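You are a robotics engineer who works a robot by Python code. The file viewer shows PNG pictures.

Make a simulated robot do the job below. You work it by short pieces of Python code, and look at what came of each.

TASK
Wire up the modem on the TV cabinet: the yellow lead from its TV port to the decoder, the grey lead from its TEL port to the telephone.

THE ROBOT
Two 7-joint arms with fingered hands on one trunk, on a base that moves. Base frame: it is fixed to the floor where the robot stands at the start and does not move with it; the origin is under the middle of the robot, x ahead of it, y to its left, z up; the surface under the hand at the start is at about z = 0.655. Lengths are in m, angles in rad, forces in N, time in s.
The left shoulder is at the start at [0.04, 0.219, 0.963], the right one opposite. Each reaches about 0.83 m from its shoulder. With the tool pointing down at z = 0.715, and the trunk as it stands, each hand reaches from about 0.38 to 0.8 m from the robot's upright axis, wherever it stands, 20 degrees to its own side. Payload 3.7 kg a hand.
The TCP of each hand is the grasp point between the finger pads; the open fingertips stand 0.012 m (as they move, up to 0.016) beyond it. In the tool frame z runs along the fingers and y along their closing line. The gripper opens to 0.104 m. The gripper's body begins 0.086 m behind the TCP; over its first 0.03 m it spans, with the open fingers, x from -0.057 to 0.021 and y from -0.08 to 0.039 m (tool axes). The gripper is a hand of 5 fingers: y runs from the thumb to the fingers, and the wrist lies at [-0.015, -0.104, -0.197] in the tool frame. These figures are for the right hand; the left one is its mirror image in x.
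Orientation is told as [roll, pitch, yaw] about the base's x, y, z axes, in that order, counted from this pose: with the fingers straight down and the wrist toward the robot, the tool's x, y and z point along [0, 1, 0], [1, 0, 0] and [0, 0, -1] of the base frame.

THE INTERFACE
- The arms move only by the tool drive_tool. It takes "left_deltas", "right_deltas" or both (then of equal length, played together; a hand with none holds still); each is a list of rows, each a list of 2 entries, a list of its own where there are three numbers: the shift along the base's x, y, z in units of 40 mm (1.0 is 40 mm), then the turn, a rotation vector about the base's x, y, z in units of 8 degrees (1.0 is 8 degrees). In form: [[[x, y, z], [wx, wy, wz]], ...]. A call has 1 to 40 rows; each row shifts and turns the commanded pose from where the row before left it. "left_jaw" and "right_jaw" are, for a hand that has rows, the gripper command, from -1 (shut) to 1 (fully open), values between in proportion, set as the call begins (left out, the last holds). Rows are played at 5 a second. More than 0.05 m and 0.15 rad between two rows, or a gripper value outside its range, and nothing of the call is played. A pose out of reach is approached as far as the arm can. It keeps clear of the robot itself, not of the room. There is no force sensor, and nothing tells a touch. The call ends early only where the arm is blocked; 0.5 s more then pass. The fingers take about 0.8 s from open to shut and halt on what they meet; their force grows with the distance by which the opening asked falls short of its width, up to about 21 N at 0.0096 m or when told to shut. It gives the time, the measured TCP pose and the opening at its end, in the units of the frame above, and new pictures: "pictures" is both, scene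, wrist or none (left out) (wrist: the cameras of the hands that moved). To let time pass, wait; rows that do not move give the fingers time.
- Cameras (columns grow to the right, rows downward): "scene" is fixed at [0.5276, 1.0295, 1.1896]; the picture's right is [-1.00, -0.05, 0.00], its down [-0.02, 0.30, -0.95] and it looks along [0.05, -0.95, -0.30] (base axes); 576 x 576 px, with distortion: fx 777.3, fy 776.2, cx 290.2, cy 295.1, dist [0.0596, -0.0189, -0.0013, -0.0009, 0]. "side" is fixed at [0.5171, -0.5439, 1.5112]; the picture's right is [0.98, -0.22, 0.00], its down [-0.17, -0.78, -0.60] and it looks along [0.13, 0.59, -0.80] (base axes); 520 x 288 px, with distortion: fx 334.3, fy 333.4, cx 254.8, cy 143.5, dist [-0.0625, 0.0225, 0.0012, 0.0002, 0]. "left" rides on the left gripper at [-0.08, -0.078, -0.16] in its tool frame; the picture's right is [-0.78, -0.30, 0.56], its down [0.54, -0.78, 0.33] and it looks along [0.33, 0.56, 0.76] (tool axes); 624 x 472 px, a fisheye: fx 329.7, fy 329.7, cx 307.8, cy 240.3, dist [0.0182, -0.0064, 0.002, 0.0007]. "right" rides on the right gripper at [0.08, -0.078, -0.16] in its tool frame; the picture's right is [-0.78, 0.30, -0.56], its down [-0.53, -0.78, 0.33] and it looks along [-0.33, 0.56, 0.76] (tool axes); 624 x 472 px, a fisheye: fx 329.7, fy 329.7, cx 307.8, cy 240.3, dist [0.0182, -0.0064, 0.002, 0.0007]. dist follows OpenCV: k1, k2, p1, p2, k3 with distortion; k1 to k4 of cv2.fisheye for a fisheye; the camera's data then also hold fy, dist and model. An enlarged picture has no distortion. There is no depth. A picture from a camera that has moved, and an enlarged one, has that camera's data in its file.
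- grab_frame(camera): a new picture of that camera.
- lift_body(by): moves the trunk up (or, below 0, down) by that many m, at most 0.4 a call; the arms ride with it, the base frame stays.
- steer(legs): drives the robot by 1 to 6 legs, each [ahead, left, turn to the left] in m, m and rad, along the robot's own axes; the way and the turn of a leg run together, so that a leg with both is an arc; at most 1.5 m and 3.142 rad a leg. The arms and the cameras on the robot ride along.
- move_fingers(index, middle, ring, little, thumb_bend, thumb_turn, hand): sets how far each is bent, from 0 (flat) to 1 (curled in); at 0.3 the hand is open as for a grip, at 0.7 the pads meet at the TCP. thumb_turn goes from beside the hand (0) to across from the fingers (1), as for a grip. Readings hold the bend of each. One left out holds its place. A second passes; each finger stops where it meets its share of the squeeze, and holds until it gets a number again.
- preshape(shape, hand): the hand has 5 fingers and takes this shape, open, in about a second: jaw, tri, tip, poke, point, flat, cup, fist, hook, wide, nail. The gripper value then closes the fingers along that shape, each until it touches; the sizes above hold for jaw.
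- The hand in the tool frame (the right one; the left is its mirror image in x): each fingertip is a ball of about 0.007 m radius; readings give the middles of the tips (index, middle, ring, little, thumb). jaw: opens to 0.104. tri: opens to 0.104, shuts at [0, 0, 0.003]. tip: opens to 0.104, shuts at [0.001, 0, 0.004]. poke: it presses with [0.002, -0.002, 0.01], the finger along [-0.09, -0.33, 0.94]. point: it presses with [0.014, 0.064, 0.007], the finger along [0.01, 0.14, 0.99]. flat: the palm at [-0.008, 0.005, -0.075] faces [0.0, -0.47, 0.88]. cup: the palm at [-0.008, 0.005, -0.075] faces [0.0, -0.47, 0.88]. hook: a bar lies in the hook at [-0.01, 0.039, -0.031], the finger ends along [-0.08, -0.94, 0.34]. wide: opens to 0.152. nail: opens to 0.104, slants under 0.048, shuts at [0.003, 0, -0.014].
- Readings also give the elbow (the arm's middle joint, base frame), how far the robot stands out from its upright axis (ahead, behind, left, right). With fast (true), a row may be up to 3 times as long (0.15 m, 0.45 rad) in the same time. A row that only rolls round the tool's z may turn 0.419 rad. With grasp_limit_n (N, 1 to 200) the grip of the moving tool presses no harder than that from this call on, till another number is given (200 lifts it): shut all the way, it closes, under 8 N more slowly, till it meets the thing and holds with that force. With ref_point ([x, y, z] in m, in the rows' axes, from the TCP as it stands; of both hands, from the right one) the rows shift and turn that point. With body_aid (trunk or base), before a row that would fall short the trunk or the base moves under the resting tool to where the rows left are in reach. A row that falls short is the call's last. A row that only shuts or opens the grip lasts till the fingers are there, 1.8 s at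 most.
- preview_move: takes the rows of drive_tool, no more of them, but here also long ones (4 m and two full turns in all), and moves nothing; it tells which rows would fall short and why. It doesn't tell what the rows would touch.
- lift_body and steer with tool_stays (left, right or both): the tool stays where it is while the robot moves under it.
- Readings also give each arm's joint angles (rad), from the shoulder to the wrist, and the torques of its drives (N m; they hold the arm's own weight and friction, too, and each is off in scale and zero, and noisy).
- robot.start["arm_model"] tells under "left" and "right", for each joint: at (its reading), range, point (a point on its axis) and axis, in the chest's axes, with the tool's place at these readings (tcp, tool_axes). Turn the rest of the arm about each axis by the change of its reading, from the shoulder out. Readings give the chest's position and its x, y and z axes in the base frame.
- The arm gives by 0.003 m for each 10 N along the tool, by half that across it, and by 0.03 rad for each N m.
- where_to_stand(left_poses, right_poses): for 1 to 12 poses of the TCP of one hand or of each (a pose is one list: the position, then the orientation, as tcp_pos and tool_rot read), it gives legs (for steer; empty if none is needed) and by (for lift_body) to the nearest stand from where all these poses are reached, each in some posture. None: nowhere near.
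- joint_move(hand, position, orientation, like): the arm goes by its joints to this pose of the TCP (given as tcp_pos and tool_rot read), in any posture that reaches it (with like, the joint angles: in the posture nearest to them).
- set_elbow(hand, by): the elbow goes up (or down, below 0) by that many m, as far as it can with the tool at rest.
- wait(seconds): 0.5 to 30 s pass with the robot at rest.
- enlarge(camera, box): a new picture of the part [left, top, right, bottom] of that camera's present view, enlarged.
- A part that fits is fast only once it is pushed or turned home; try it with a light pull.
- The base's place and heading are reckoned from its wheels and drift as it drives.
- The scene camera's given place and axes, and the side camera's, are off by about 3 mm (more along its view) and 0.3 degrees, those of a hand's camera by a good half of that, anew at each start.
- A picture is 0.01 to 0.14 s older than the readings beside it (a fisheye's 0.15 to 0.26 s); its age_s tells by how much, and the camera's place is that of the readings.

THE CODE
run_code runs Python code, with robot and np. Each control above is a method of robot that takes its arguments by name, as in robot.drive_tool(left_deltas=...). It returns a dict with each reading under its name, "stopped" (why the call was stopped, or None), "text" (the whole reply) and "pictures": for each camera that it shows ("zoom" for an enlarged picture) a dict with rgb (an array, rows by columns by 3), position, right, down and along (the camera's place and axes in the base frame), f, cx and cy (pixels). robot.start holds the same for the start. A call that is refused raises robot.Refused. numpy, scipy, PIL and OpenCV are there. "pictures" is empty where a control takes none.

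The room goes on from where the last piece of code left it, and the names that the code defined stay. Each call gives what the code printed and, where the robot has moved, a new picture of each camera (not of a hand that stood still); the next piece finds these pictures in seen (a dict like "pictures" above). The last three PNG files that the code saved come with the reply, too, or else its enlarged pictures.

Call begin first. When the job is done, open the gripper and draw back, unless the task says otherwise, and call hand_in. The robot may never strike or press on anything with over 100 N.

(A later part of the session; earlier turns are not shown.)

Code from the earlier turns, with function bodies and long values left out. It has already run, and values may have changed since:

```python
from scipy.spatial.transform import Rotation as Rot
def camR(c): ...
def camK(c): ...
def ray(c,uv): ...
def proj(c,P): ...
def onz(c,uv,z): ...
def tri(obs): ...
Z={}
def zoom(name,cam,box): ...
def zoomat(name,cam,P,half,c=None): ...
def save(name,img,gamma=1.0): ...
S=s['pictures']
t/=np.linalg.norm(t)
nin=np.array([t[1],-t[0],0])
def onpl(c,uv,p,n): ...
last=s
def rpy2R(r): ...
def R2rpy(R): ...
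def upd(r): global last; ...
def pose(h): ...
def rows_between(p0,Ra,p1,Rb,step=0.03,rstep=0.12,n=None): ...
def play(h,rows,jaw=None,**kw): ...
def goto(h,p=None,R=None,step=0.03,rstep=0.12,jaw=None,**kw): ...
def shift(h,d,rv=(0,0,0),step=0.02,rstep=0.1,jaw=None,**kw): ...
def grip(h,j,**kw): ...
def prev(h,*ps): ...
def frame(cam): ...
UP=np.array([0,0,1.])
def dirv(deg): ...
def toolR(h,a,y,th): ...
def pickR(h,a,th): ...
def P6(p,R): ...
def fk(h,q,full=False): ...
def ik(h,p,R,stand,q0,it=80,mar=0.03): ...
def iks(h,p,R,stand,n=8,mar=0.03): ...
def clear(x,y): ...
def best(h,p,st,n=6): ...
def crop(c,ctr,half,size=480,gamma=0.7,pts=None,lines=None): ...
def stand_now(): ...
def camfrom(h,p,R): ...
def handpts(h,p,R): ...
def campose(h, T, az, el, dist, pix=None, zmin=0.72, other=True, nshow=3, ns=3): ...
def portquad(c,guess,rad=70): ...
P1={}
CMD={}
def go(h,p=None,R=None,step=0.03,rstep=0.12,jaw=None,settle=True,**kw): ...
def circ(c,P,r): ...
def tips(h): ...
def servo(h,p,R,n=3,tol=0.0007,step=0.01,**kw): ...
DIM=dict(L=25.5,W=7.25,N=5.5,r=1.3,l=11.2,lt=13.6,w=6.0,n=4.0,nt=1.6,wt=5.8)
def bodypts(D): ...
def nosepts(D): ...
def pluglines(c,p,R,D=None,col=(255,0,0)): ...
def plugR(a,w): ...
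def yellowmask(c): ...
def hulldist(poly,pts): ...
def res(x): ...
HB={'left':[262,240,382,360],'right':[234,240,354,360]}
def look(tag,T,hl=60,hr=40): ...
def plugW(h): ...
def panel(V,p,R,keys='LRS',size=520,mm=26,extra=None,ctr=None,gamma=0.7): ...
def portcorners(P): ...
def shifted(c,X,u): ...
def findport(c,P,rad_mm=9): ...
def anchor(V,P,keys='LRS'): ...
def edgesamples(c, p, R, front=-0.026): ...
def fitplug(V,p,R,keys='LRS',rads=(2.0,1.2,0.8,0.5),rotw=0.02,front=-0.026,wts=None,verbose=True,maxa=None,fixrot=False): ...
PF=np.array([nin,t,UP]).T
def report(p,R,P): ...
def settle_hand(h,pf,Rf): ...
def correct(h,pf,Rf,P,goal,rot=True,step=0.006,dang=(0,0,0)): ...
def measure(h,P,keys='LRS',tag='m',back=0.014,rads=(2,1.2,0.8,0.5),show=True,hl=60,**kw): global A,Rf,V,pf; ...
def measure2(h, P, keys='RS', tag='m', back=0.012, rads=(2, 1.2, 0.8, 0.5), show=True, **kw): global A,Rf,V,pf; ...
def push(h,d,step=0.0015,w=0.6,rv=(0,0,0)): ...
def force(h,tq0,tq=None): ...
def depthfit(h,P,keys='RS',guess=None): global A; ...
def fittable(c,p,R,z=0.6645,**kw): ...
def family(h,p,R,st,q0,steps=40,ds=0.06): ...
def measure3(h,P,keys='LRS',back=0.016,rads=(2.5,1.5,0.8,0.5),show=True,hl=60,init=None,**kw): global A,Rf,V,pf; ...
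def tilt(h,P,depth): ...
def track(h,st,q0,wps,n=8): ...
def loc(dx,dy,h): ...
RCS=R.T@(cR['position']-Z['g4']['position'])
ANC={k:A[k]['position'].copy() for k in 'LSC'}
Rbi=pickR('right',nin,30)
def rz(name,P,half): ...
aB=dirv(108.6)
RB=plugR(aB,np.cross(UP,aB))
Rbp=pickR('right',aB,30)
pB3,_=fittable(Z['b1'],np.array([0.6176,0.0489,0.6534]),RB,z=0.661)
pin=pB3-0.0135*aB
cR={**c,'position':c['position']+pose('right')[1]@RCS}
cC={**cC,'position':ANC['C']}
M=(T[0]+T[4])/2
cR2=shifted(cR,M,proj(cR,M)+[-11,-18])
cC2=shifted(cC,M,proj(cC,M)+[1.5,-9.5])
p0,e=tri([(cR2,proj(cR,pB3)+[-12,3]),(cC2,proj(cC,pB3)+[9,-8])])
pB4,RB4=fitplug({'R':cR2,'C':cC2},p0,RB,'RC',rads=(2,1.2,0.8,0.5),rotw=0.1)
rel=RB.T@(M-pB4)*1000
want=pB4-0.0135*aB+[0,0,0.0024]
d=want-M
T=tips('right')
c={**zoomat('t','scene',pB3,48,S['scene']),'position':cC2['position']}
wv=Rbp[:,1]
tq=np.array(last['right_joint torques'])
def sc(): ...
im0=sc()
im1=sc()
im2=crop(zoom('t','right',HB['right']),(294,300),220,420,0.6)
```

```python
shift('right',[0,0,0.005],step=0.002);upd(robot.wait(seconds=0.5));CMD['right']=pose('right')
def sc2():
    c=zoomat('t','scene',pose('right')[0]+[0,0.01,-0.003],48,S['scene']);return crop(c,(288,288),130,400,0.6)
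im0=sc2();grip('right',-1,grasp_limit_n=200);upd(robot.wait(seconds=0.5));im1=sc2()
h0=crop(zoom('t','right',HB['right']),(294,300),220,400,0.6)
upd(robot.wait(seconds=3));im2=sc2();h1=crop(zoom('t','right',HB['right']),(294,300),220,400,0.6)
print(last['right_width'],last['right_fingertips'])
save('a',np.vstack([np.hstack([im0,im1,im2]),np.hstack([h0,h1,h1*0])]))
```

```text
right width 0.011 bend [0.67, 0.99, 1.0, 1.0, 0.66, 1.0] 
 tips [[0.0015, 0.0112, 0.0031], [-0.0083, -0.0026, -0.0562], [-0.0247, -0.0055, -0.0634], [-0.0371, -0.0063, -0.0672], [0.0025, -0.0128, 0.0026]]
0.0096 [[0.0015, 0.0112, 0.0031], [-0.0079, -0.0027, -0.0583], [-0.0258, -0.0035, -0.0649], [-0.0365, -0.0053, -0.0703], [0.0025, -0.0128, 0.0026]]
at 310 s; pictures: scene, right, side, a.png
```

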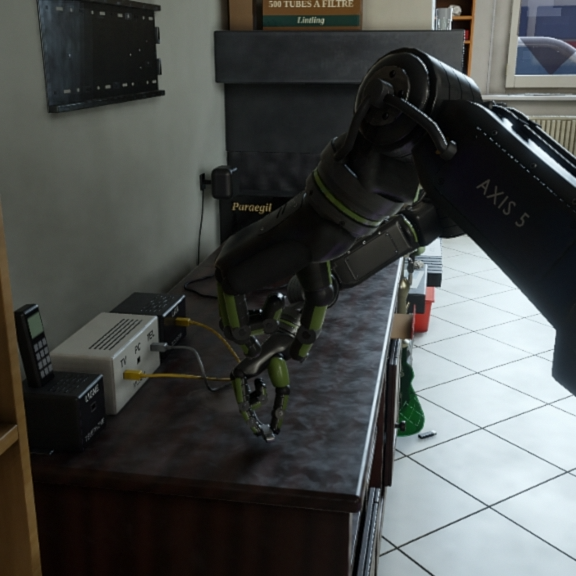

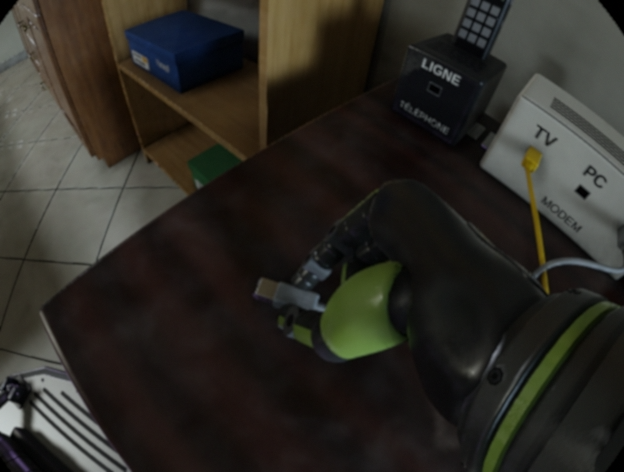

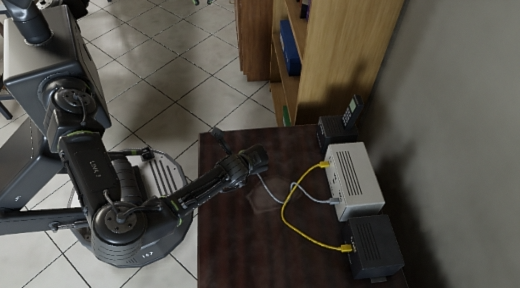

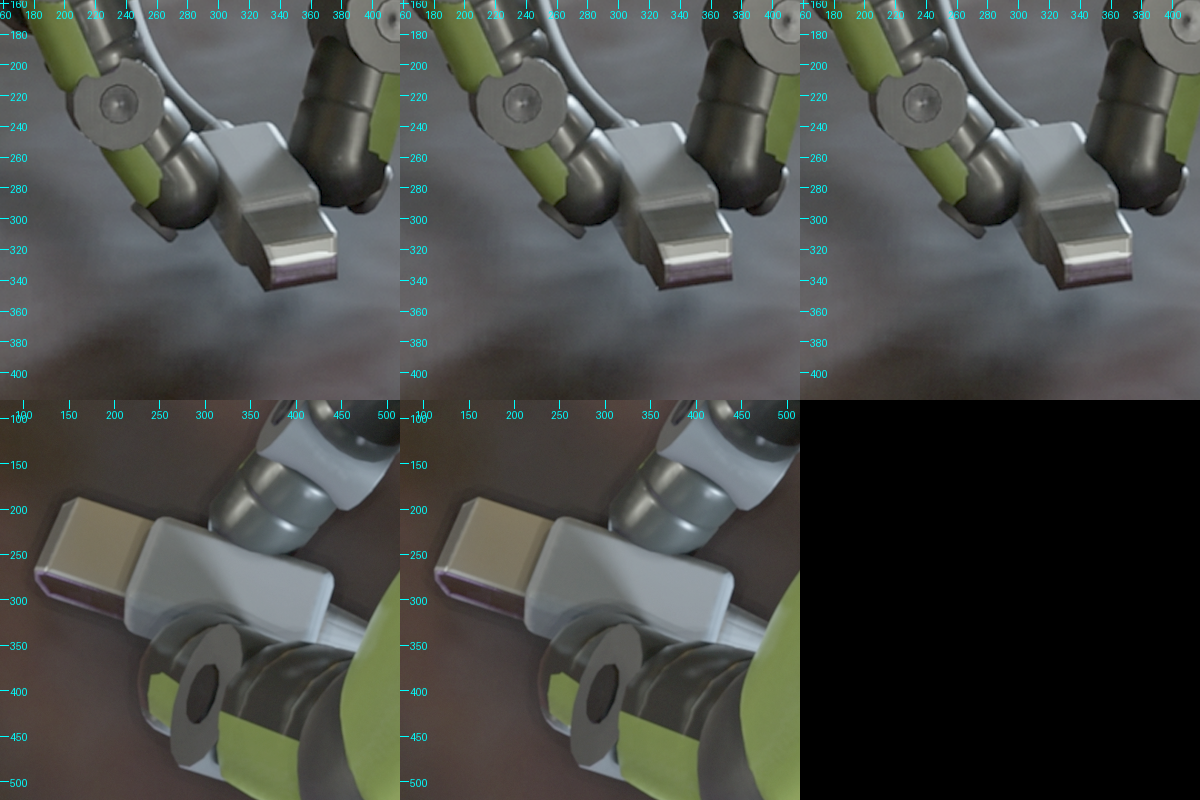

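```python
p,R=CMD['right'];tg1=np.array([0.66,0.035,0.74]);tg2=P1['LIGNE']-0.075*nin+[0,0.002,0.03];tg3=P1['LIGNE']-0.060*nin+[0,0.002,0.010]
tx=prev('right',(p+[0,0,0.05],R),(tg1,pickR('right',dirv(60),30)),(tg2,Rbi),(tg3,Rbi),(P1['LIGNE']+0.005*nin,Rbi));print(tx[:300])
if tx.startswith('every'):
    go('right',p+[0,0,0.05],R,step=0.012,settle=False)
    go('right',tg1,pickR('right',dirv(60),30),step=0.015,rstep=0.08,settle=False)
    go('right',tg2,Rbi,step=0.015,rstep=0.08,settle=False)
    go('right',tg3,Rbi,step=0.008)
print(last['right_joint angles'],last['right_elbow'])
V=look('i4',P1['LIGNE']-0.026*nin,40,80)
save('a',np.hstack([crop(V['L'],(312,312),312,480,0.6),crop(V['R'],(312,312),312,480,0.6),crop(V['C'],(288,288),288,480,0.6)]));save('b',V['S'],0.6)
```

```text
every row is in reach
right fingertips at the last pose, as now bent (base frame): [[0.869, 0.034, 0.705], [0.832, 0.053, 0.754], [0.813, 0.056, 0.751], [0.802, 0.059, 0.75], [0.872, 0.057, 0.706]]
right at [0.6196 0.0304 0.7231] err mm [-0.7 -0.4  2.7] deg [0. 0. 0.] w 0.0105
right at [0.6603 0.0349 0.7432] err mm [ 0.3 -0.1  3.2] deg [-0.01 -0.06 -0.08] w 0.0106
right at [0.787  0.0582 0.7385] err mm [-1.1  1.   2.1] deg [-0.39  0.14 -0.02] w 0.0083
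right at [0.8029 0.0558 0.7163] err mm [-0.1  0.5 -0.1] deg [-0.34  0.08 -0.02] w 0.0084
[1.222, 0.548, -1.257, 1.306, 0.487, -1.937, 2.642] [0.5123, -0.0506, 0.8742]
at 320 s; pictures: scene, right, side, a.png, b.png
```

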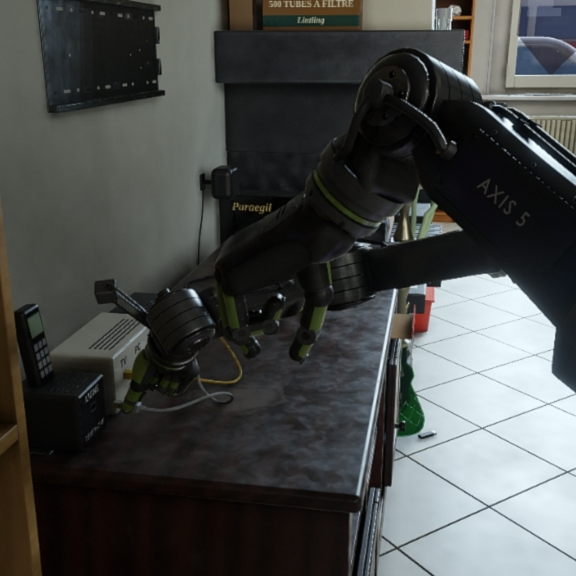

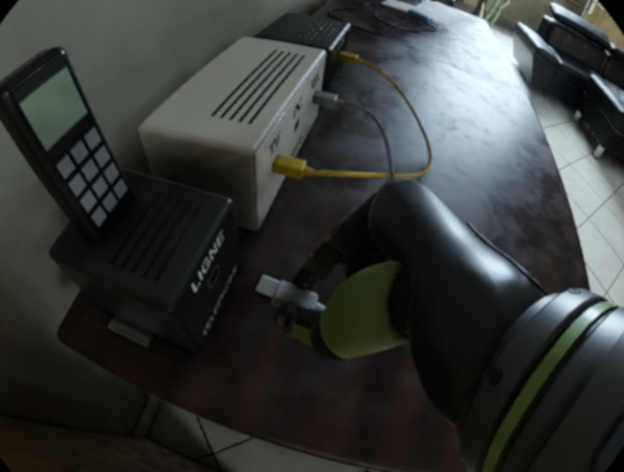

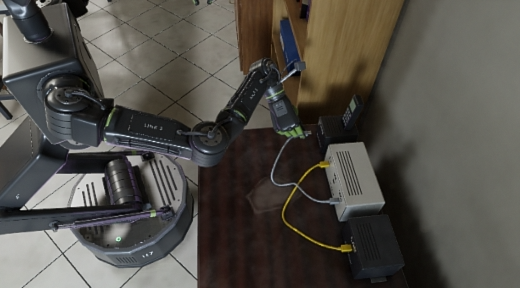

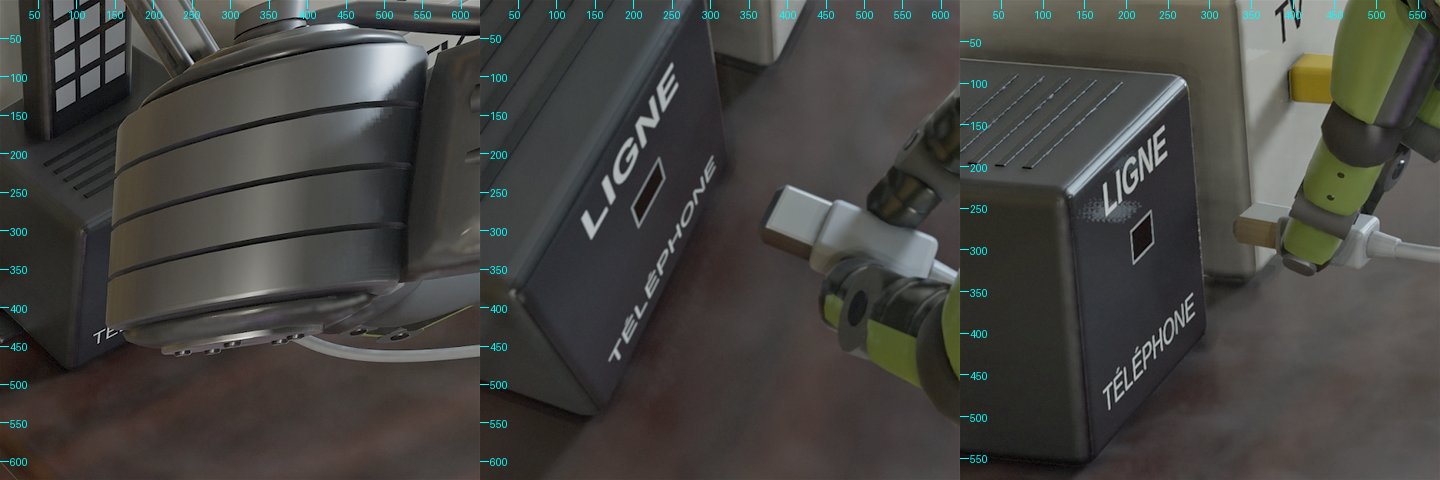

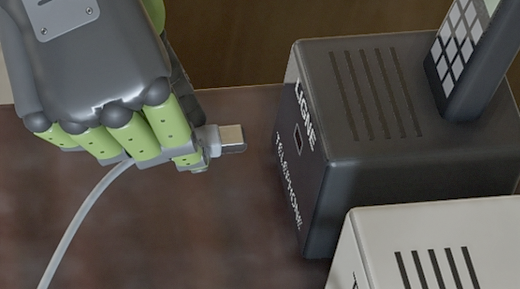

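```python
PL=P1['LIGNE']
A=anchor(V,PL,'RSC')
p0,e=tri([(A['R'],(443,298)),(A['S'],(219,139)),(A['C'],(386,277))]);print(p0,e)
pf,Rf=fitplug(A,p0,PF.copy(),'RSC',rads=(3,2,1.2,0.8,0.5));report(pf,Rf,PL)
save('a',panel(A,pf,Rf,'RSC',size=440,gamma=0.6))
save('b',np.hstack([crop(A[k],proj(A[k],PL),hf,260,0.6,lines=[(proj(A[k],portcorners(PL)),(255,0,0))]) for k,hf in zip('RSC',(55,25,45))]))
```

```text
R port px [219.  249.8] score 4.0 cam shift mm [3.3 0.6 0.7]
S port px [297.9 138.8] score 1.9 cam shift mm [ 5.4 -1.8  0.9]
C port px [218.3 284.3] score 5.4 cam shift mm [7.4 1.5 2. ]
[0.8208 0.0496 0.712 ] [0.9, 0.6, 0.7]
fit n [201, 202, 191] med res mm 0.107
tip [in,left,up] mm [-28.84  -2.     6.6 ]  roll,pitch(down+),yaw(left+) deg [ 6.5 -5.3 -2. ]
at 320 s; pictures: a.png, b.png
```

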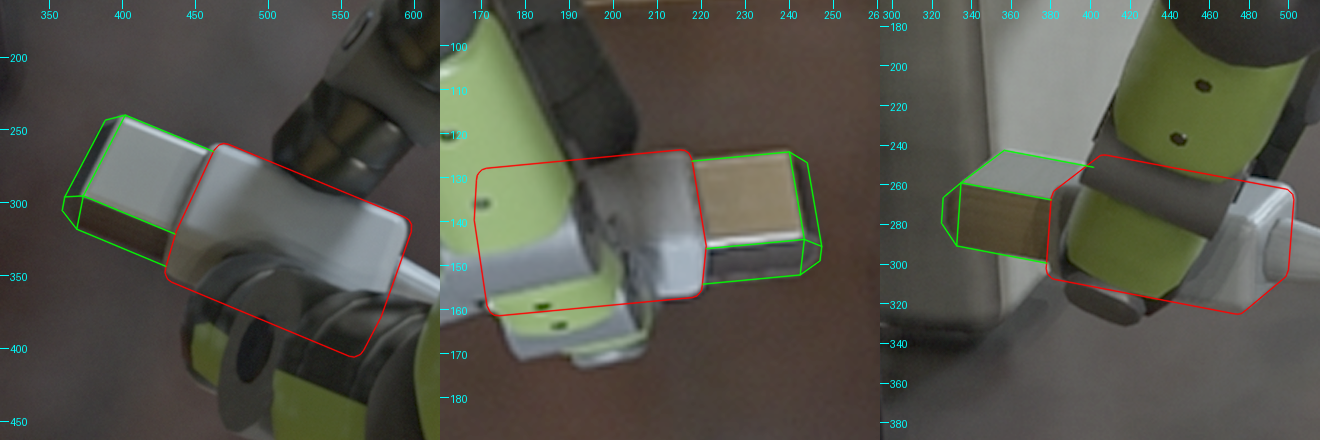

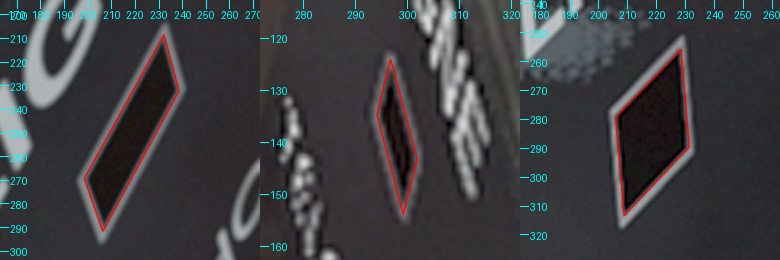

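```python
ANC={k:A[k]['position'].copy() for k in 'SC'};settle_hand('right',pf,Rf)
def goalpose(h,pf,Rf,P,goal):
    tip=pf+DIM['lt']/1000*Rf[:,0];sg=np.sign(Rf[:,1]@t);dR=Rot.from_matrix(PF@(Rf@np.diag([1,sg,sg])).T);p,R=pose(h)
    return P+PF@np.array(goal)/1000+dR.apply(p-tip),dR.as_matrix()@R
st=stand_now()
for s_ in (st,(st[0],st[1],st[2],st[3]-0.06),(st[0],st[1],st[2]+0.12,st[3]-0.04)):
  for d in (-7,13.6,24):
    g=goalpose('right',pf,Rf,PL,(d,0,0));q,e,el,wr=ik('right',*g,s_,np.array(last['right_joint angles']));print(np.round(s_,2),d,q.round(2),round(e,4),'wrist',wr.round(3),'cam',handpts('right',*g)[7].round(3))
print(prev('right',goalpose('right',pf,Rf,PL,(-7,0,0)),goalpose('right',pf,Rf,PL,(24,0,0)))[:200])
```

```text
[0.13 0.24 0.22 0.97] -7 [ 1.28  0.44 -1.32  1.05  0.48 -1.88  2.47] 0.0001 wrist [0.741 0.187 0.872] cam [0.84  0.152 0.88 ]
[0.13 0.24 0.22 0.97] 13.6 [ 1.3   0.38 -1.33  0.9   0.47 -1.8   2.42] 0.0 wrist [0.761 0.184 0.872] cam [0.861 0.149 0.88 ]
[0.13 0.24 0.22 0.97] 24 [ 1.32  0.35 -1.33  0.81  0.47 -1.76  2.39] 0.0 wrist [0.772 0.183 0.872] cam [0.871 0.148 0.88 ]
[0.13 0.24 0.22 0.91] -7 [ 1.37  0.46 -1.31  1.1   0.51 -1.97  2.41] 0.0002 wrist [0.741 0.187 0.872] cam [0.84  0.152 0.88 ]
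[0.13 0.24 0.22 0.91] 13.6 [ 1.4   0.41 -1.31  0.95  0.49 -1.9   2.36] 0.0 wrist [0.761 0.184 0.872] cam [0.861 0.149 0.88 ]
[0.13 0.24 0.22 0.91] 24 [ 1.41  0.38 -1.32  0.87  0.49 -1.85  2.33] 0.0 wrist [0.772 0.183 0.872] cam [0.871 0.148 0.88 ]
[0.13 0.24 0.34 0.93] -7 [ 1.37  0.67 -1.41  1.26  0.63 -1.98  2.54] 0.0 wrist [0.741 0.187 0.872] cam [0.84  0.152 0.88 ]
[0.13 0.24 0.34 0.93] 13.6 [ 1.32  0.62 -1.28  1.14  0.51 -1.95  2.43] 0.0 wrist [0.761 0.184 0.872] cam [0.861 0.149 0.88 ]
[0.13 0.24 0.34 0.93] 24 [ 1.33  0.59 -1.29  1.07  0.5  -1.91  2.41] 0.0 wrist [0.772 0.183 0.872] cam [0.871 0.148 0.88 ]
every row is in reach
right fingertips at the last pose, as now bent (base frame): [[0.856, 0.038, 0.712], [0.824, 0.061, 0.764], [0.805, 0.065, 0.762], [0.793, 0.067, 0.762], [0.86, 0.062, 0.711]]
at 320 s; pictures: scene, side
```

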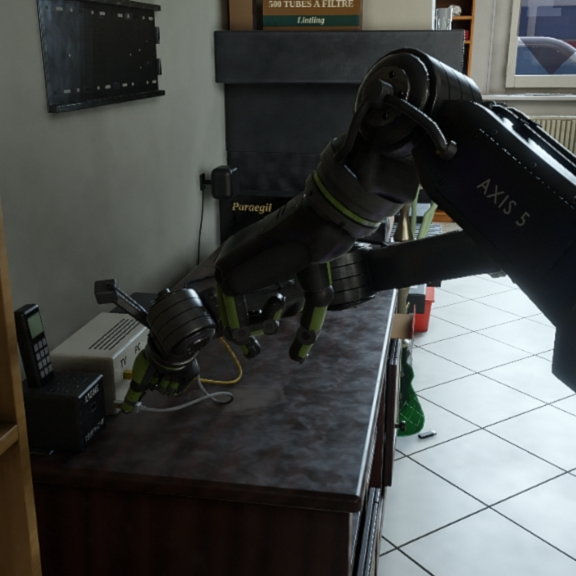

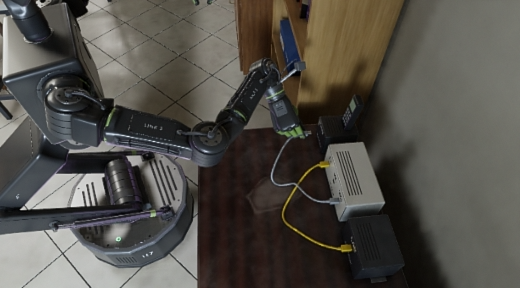

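```python
correct('right',pf,Rf,PL,(-8,0,0));measure3('right',PL,'RSC',show=False,rads=(3,2,1.2,0.8,0.5))
correct('right',pf,Rf,PL,(-3,0,0));measure3('right',PL,'RSC',rads=(2.5,1.5,0.8,0.5))
p_,R_=fitplug(A,pf,Rf,'SC',rads=(0.8,0.5));report(p_,R_,PL)
TQ0=np.array(last['right_joint torques']);print(TQ0,last['right_joint angles'])
```

```text
moved [21.11  1.43 -4.16] read [20.12  1.92 -1.4 ]
R port px [225.9 264.7] score 2.2 cam shift mm [ 3.  -1.   0.9]
fit n [194, 198, 181] med res mm 0.125
tip [in,left,up] mm [-8.98  1.61  1.51]  roll,pitch(down+),yaw(left+) deg [-5.2 -0.2  0.9]
moved [ 6.04 -1.78 -1.18] read [ 7.04 -1.4  -2.7 ]
R port px [176.9 269.8] score 1.8 cam shift mm [-2.  -3.2  1.2]
fit n [97, 200, 213] med res mm 0.125
tip [in,left,up] mm [-3.    1.23 -0.4 ]  roll,pitch(down+),yaw(left+) deg [ 1.1 -1.6  3.8]
fit n [199, 213] med res mm 0.108
tip [in,left,up] mm [-3.    1.24 -0.39]  roll,pitch(down+),yaw(left+) deg [ 1.  -1.6  3.7]
[19.16  0.46  4.74  1.45 -0.61 -0.21  0.12] [1.269, 0.464, -1.257, 1.063, 0.506, -1.857, 2.473]
at 324 s; pictures: scene, right, side, a.png
```

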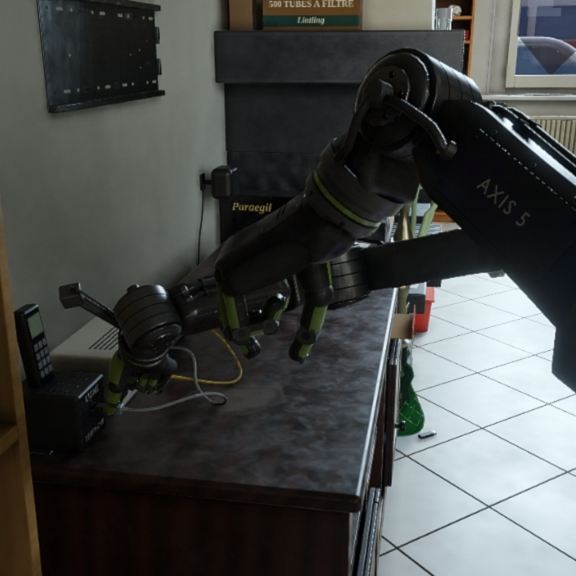

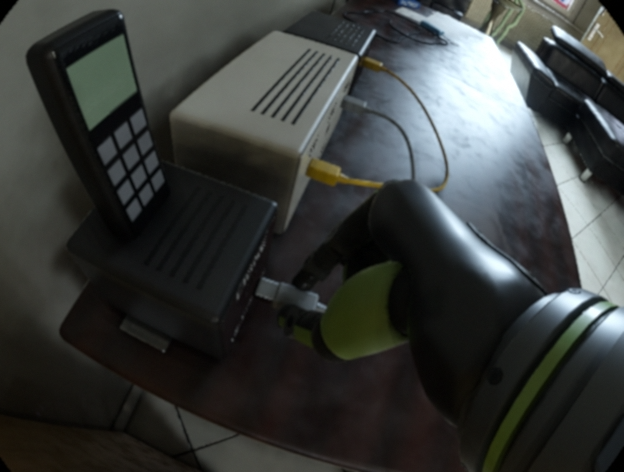

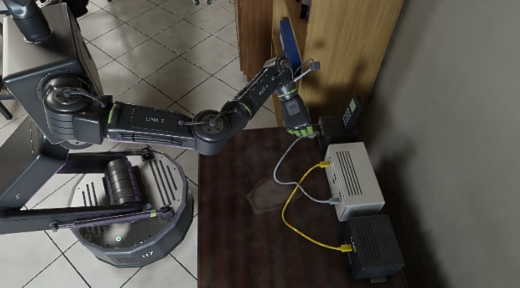

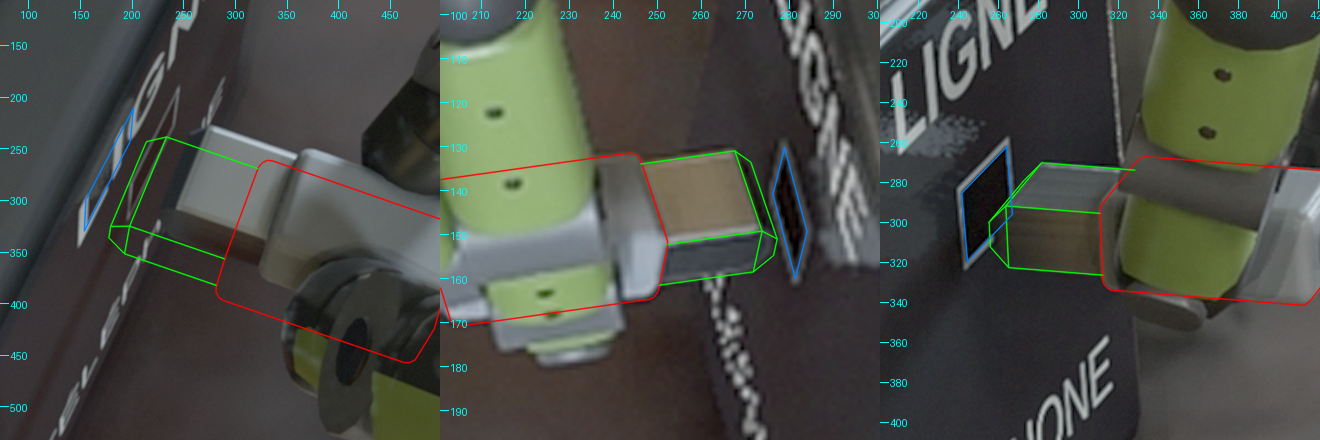

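```python
c=Z['mR'];c0=shifted(c,PL,(220,252));u,s_=findport(c0,PL,2.0);print(u,s_);A['R']=shifted(c,PL,u);print((A['R']['position']-c['position'])*1000)
_es=edgesamples
def edgesamples(c,p,R,front=-0.026): return _es(c,p,R,c.get('front',front))
A['S']['front']=-0.003;A['C']['front']=-0.001
pf,Rf=fitplug(A,pf,Rf,'RSC',rads=(1.5,1.0,0.8,0.5));report(pf,Rf,PL)
for ks in ('RC','RS','SC'):
    p_,R_=fitplug(A,pf,Rf,ks,rads=(0.8,0.5),verbose=False);print(ks,end=' ');report(p_,R_,PL)
save('a',panel(A,pf,Rf,'RSC',size=500,mm=20,extra=lambda c:[(proj(c,portcorners(PL)),(0,128,255))],ctr=pf+0.004*Rf[:,0],gamma=0.6))
```

```text
[220.0249 253.938 ] 1.9519074
[ 2.4773 -0.1398  0.2862]
fit n [207, 141, 138] med res mm 0.115
tip [in,left,up] mm [-3.    1.06 -0.46]  roll,pitch(down+),yaw(left+) deg [ 0.9 -1.   2.3]
RC tip [in,left,up] mm [-2.99  0.97 -0.55]  roll,pitch(down+),yaw(left+) deg [ 0.4 -0.3  1.8]
RS tip [in,left,up] mm [-2.93  1.44 -0.49]  roll,pitch(down+),yaw(left+) deg [ 3.5 -2.   3.3]
SC tip [in,left,up] mm [-3.02  1.16 -0.49]  roll,pitch(down+),yaw(left+) deg [ 0.8 -0.7  2.9]
at 324 s; pictures: a.png
```

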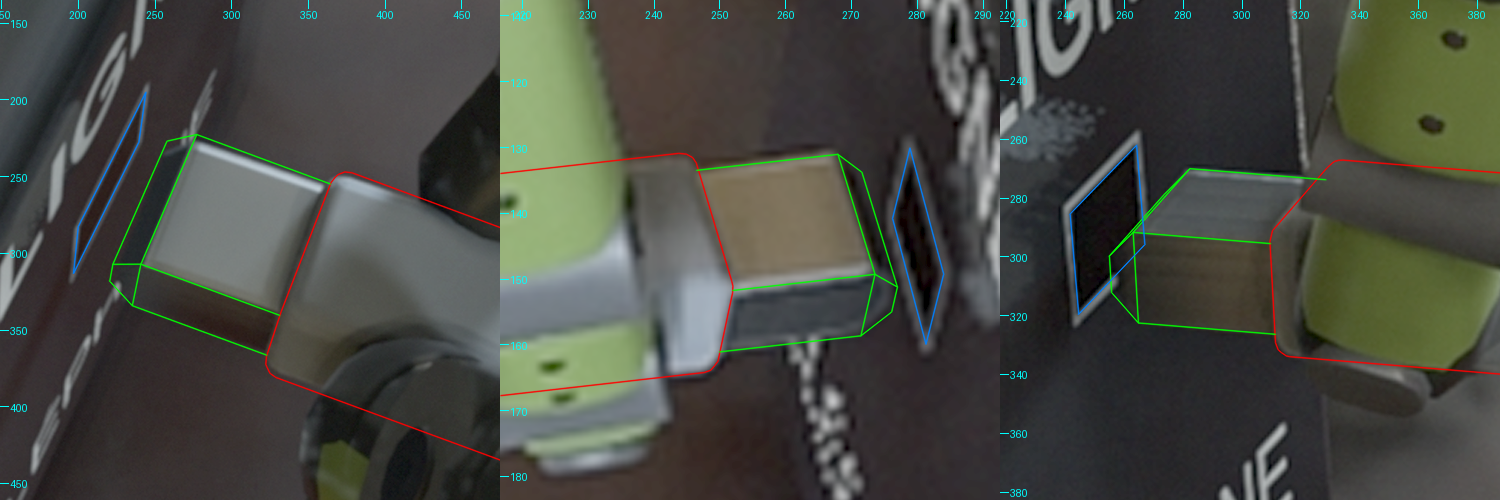

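```python
def edgesamples(c,p,R,front=-0.026):
    d=np.linalg.norm(c['position']-p);return _es(c,p,R,-0.002 if d>0.7 else front)
correct('right',pf,Rf,PL,(-2.2,0,0),dang=(0.5,-0.5,0.5))
e,_=measure2('right',PL,'SC',init=(PL+PF@np.array([-2.2-13.6,0,0])/1000,PF.copy()),rotw=0.1,show=False)
if abs(e[1])>0.0004:
    push('right',[0,round(-e[1]*1000,2),round(-e[2]*1000,2)]);e,_=measure2('right',PL,'SC',rotw=0.1,show=False)
TQ0=np.array(last['right_joint torques'])
if abs(e[1])<0.0006:
    push('right',[5,round(-0.5*e[1]*1000,2),round(-0.5*e[2]*1000,2)]);print('F',force('right',TQ0))
    measure2('right',PL,'SC',init=(pf+0.004*nin,Rf),maxa=0.008,rads=(2.5,1.5,0.8,0.5),rotw=0.1)
```

```text
moved [ 0.94 -0.09  0.73] read [-0.36  0.46  0.8 ]
fit n [140, 128] med res mm 0.059
tip [in,left,up] mm [-1.88 -0.06 -0.36]  roll,pitch(down+),yaw(left+) deg [ 0.9 -1.   0.6]
push [5, np.float64(0.03), np.float64(0.18)] read [5.43 0.1  1.1 ] tq [19.83, 0.58, 4.46, 1.45, -0.7, -0.01, 0.14] tips [[0.0009, 0.0106, 0.0033], [0.0018, -0.0129, 0.0031]]
F [1.2 0.4 0.1]
fit n [67, 55] med res mm 0.077
tip [in,left,up] mm [2.71 0.14 0.38]  roll,pitch(down+),yaw(left+) deg [ 1.6 -3.5 -0.5]
at 327 s; pictures: scene, right, side, a.png
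```

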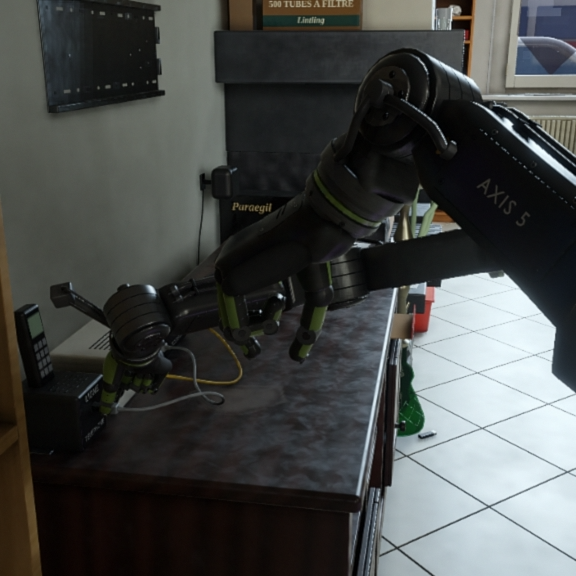

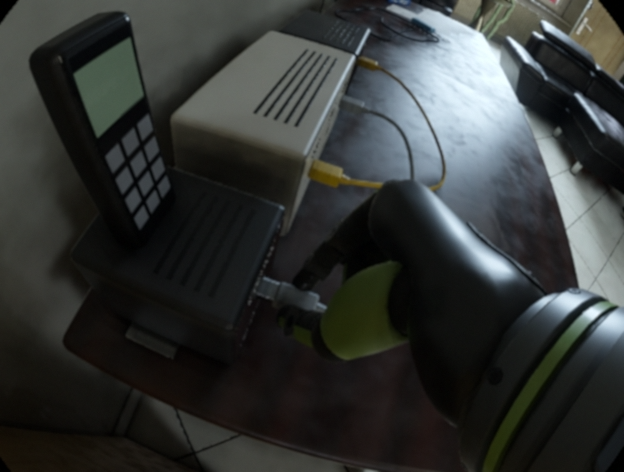

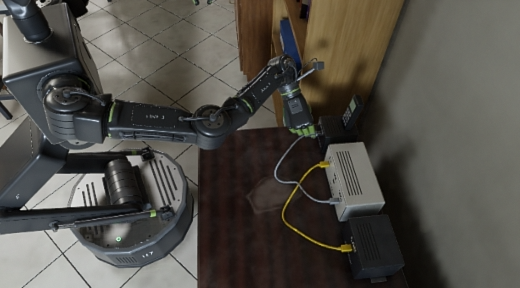

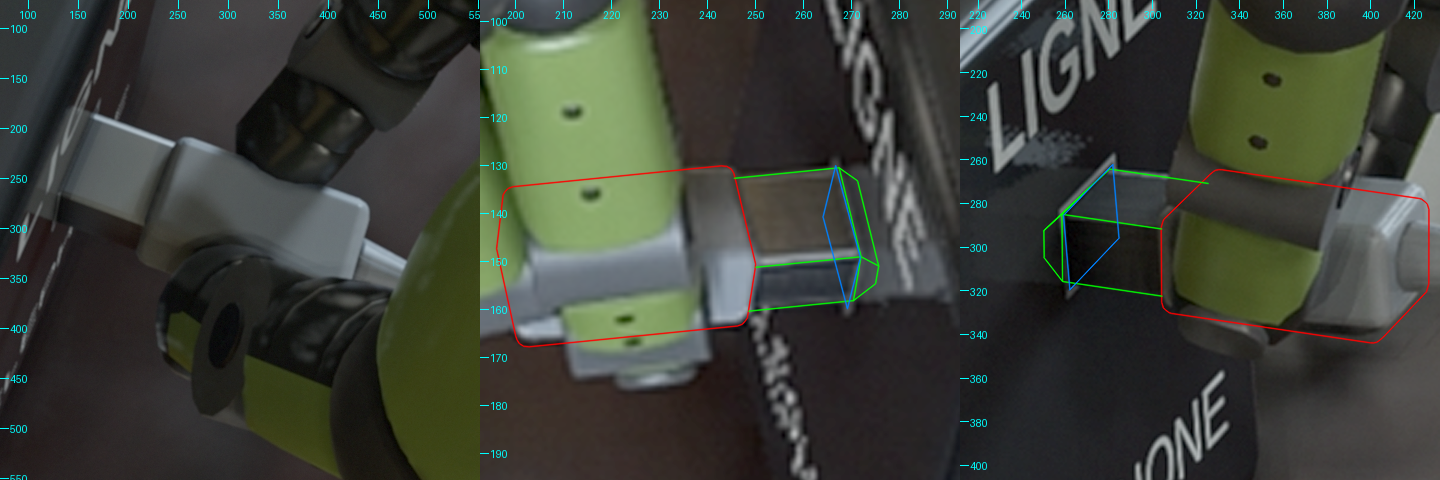

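```python
def snap():
    c={**zoomat('dC','scene',PL-0.012*nin,48,S['scene']),'position':ANC['C']}
    ax=[(proj(c,[PL+[0,0,dz]+0.00725*t,PL+[0,0,dz]+0.00725*t-0.035*nin]),(0,128,255)) for dz in (-0.0057,)]
    a=crop(c,proj(c,PL-0.016*nin),100,340,0.55,lines=ax);b=crop(zoom('own','right',HB['right']),(280,280),190,340,0.6)
    return np.vstack([a,b])
ims=[]
for d in ([3,0,0],[3,0,0],[3,0,0],[2.5,0,0]):
    push('right',d,step=0.001);F=force('right',TQ0);print('F',F);ims.append(snap())
    if F[0]>12: break
save('a',np.hstack(ims))
```

```text
push [3, 0, 0] read [ 3.34 -0.07 -0.8 ] tq [19.74, 0.86, 4.46, 1.6, -0.66, -0.11, 0.12] tips [[0.0009, 0.0106, 0.0033], [0.0026, -0.0124, 0.0032]]
F [0.7 0.2 0.2]
push [3, 0, 0] read [ 3.47 -1.06  2.3 ] tq [20.73, 0.8, 4.35, 1.21, -1.09, 0.42, 0.21] tips [[0.0009, 0.0106, 0.0033], [0.0017, -0.0121, 0.0031]]
F [4.  0.3 0.3]
push [3, 0, 0] read [-0.34 -0.45 -1.3 ] tq [21.13, 0.39, 4.22, 1.15, -1.28, 1.0, 0.25] tips [[0.0009, 0.0106, 0.0033], [-0.0003, -0.0115, 0.0035]]
F [ 6.8  1.1 -0.4]
push [2.5, 0, 0] read [ 3.92  0.11 -0.7 ] tq [21.07, 1.0, 4.23, 1.35, -1.25, 0.9, 0.31] tips [[0.0009, 0.0106, 0.0033], [0.0003, -0.0122, 0.0029]]
F [ 6.5  0.6 -0.3]
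at 334 s; pictures: scene, right, side, a.png
```

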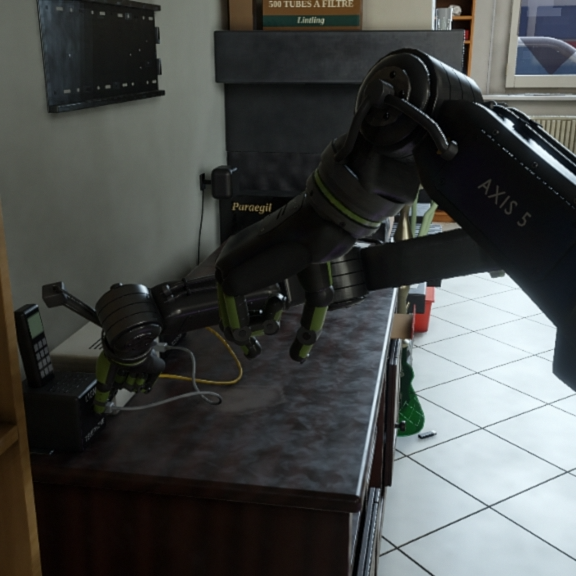

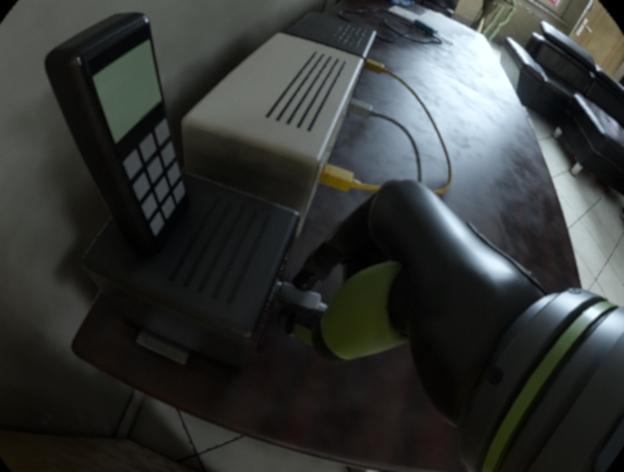

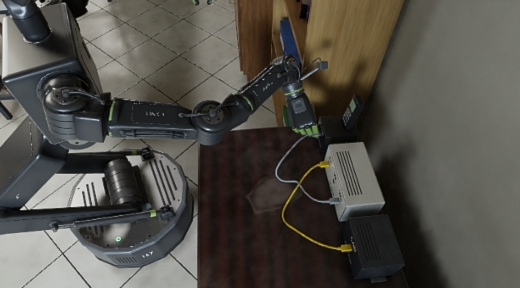

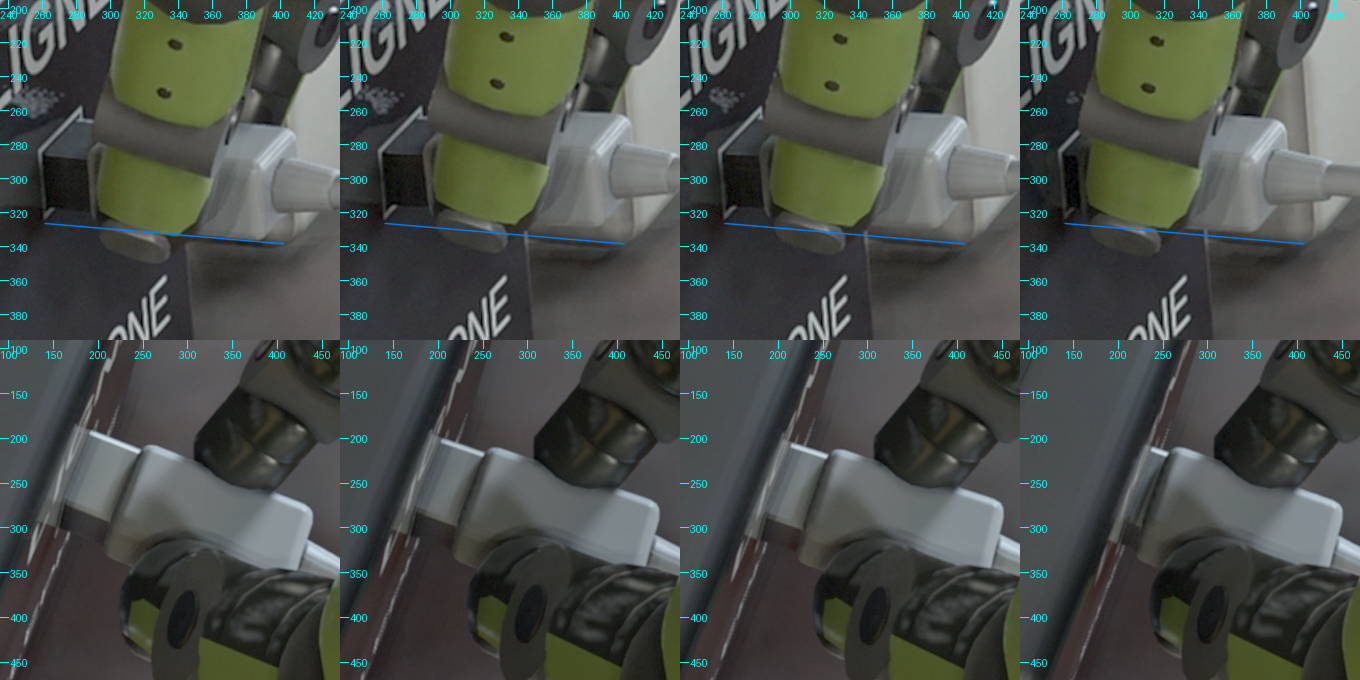

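```python
ims=[]
for d in ([2.5,0,-0.6],[2.5,0,-0.3],[2,0,0],[2,0,0]):
    push('right',d,step=0.001);F=force('right',TQ0);print('F',F);ims.append(snap())
    if F[0]>12: break
save('a',np.hstack(ims))
c={**zoomat('dS','side',PL-0.012*nin,24,S['side']),'position':ANC['S']};save('b',crop(c,proj(c,PL-0.01*nin),45,440,0.6,lines=pluglines(c,PL,PF)[:1]))
```

```text
push [2.5, 0, -0.6] read [-0.2  -0.03 -0.4 ] tq [21.0, 1.05, 4.28, 1.04, -1.33, 1.06, 0.32] tips [[0.0009, 0.0106, 0.0033], [0.0019, -0.012, 0.0035]]
F [ 7.6  0.5 -0.8]
push [2.5, 0, -0.3] read [ 1.1   0.85 -0.2 ] tq [22.18, 1.06, 4.27, 0.93, -1.69, 1.74, 0.42] tips [[0.0009, 0.0106, 0.0033], [0.0006, -0.012, 0.0029]]
F [11.2  1.  -0.8]
push [2, 0, 0] read [ 2.16 -0.32  0.3 ] tq [22.96, 0.89, 4.16, 1.2, -1.92, 2.26, 0.46] tips [[0.0009, 0.0106, 0.0033], [0.0006, -0.012, 0.0029]]
F [13.7  1.7 -0.6]
at 338 s; pictures: scene, right, side, a.png, b.png
```

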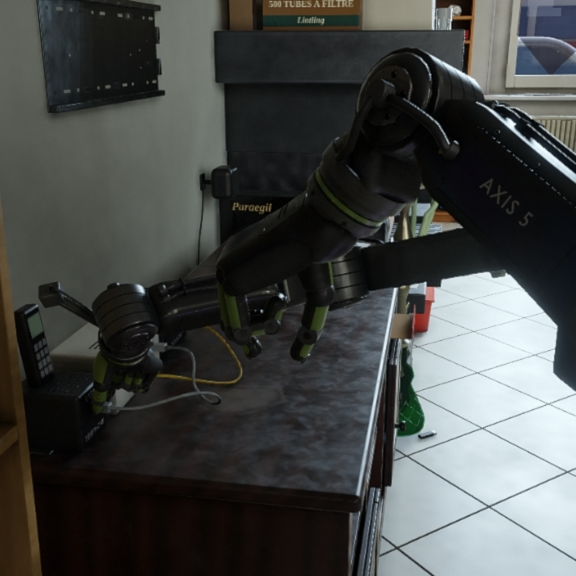

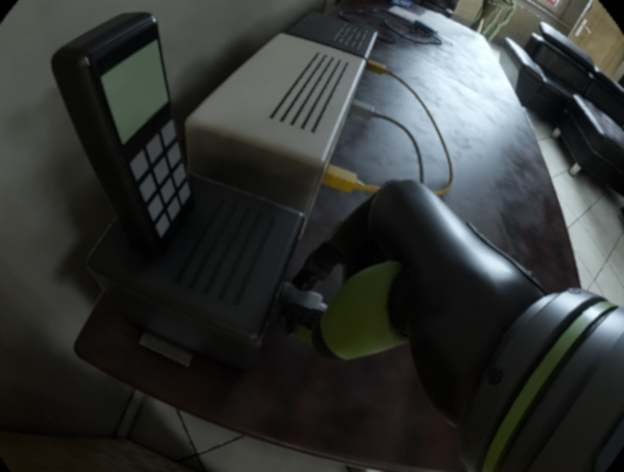

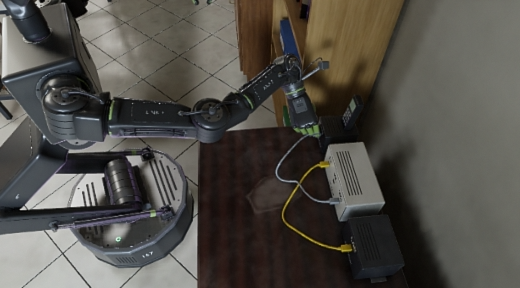

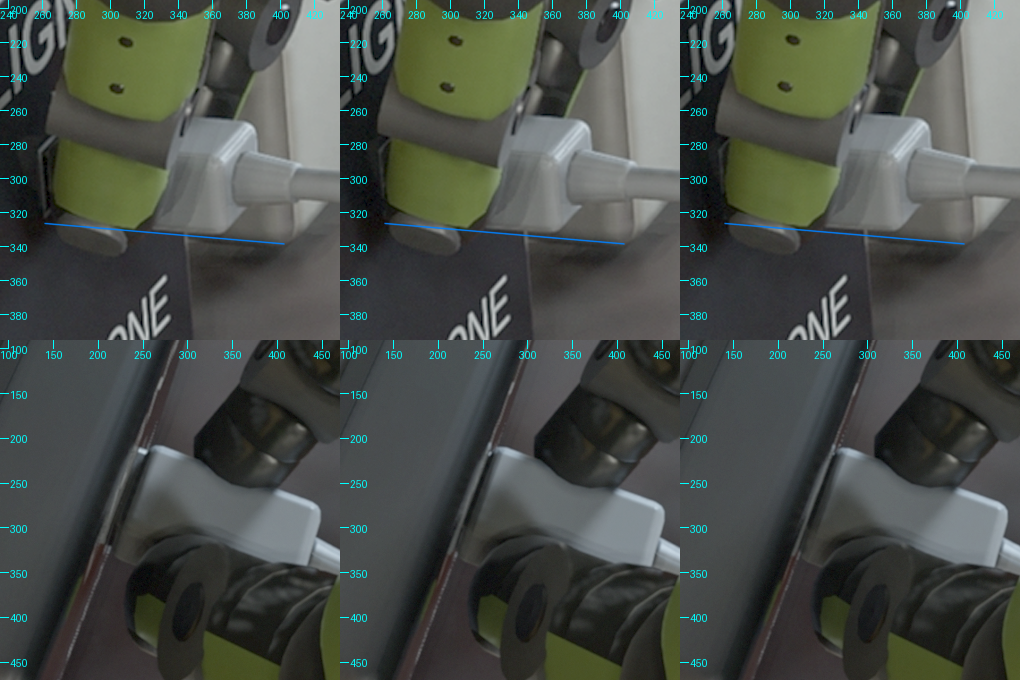

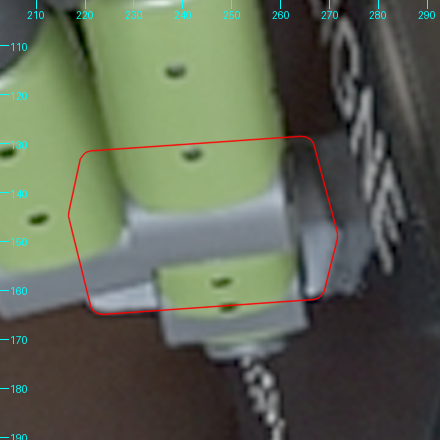

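```python
ims=[]
for d in ([-7,0,0],[-4,0,0]):
    push('right',d,step=0.0015);F=force('right',TQ0);print('F',F)
if F[0]>-3:
    push('right',[-2,0,0]);print('F',force('right',TQ0));ex=2
else: ex=0
ims.append(snap())
push('right',[10+ex,0,0],step=0.0015);print('F',force('right',TQ0));ims.append(snap())
push('right',[-6,0,0],step=0.0015);print('F',force('right',TQ0))
grip('right',-0.5);upd(robot.wait(seconds=0.5));ims.append(snap())
p,R=pose('right');CMD['right']=(p,R)
go('right',p-0.012*nin+[0,0,0.025],R,step=0.005);ims.append(snap())
save('a',np.hstack(ims))
```

```text
push [-7, 0, 0] read [-2.01  0.75 -0.2 ] tq [19.99, 1.45, 4.14, 0.95, -0.92, 0.05, 0.2] tips [[0.0009, 0.0106, 0.0033], [0.0027, -0.0121, 0.0032]]
F [ 2.6 -0.8 -0.3]
push [-4, 0, 0] read [-1.05 -1.25 -0.2 ] tq [18.79, 1.54, 4.08, 0.92, -0.36, -1.48, 0.04] tips [[0.0019, 0.0103, 0.0036], [0.0031, -0.0125, 0.0027]]
F [-5.2 -2.4  1.4]
push [10, 0, 0] read [3.46 0.55 0.6 ] tq [21.37, 0.65, 4.08, 1.26, -1.39, 1.5, 0.34] tips [[0.0012, 0.0109, 0.004], [-0.0001, -0.0115, 0.0033]]
F [ 9.4  1.3 -1.2]
push [-6, 0, 0] read [-2.62 -0.04 -1.4 ] tq [19.33, 1.64, 4.07, 1.15, -0.72, -0.63, 0.17] tips [[0.0009, 0.0106, 0.0029], [0.0017, -0.0133, 0.0032]]
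F [-0.7 -1.5  0.5]
right width 0.0267 bend [0.6, 0.95, 0.96, 0.98, 0.6, 1.0] 
 tips [[-0.0002, 0.0195, 0.0039], [-0.01, -0.0039, -0.0508], [-0.0254, -0.0066, -0.0576], [-0.037, -0.0079, -0.0641], [0.0004, -0.0208, 0.0034]]
right at [0.8345 0.0516 0.7394] err mm [0.6 1.6 0.9] deg [0. 0. 0.] w 0.0265
at 350 s; pictures: scene, right, side, a.png
```

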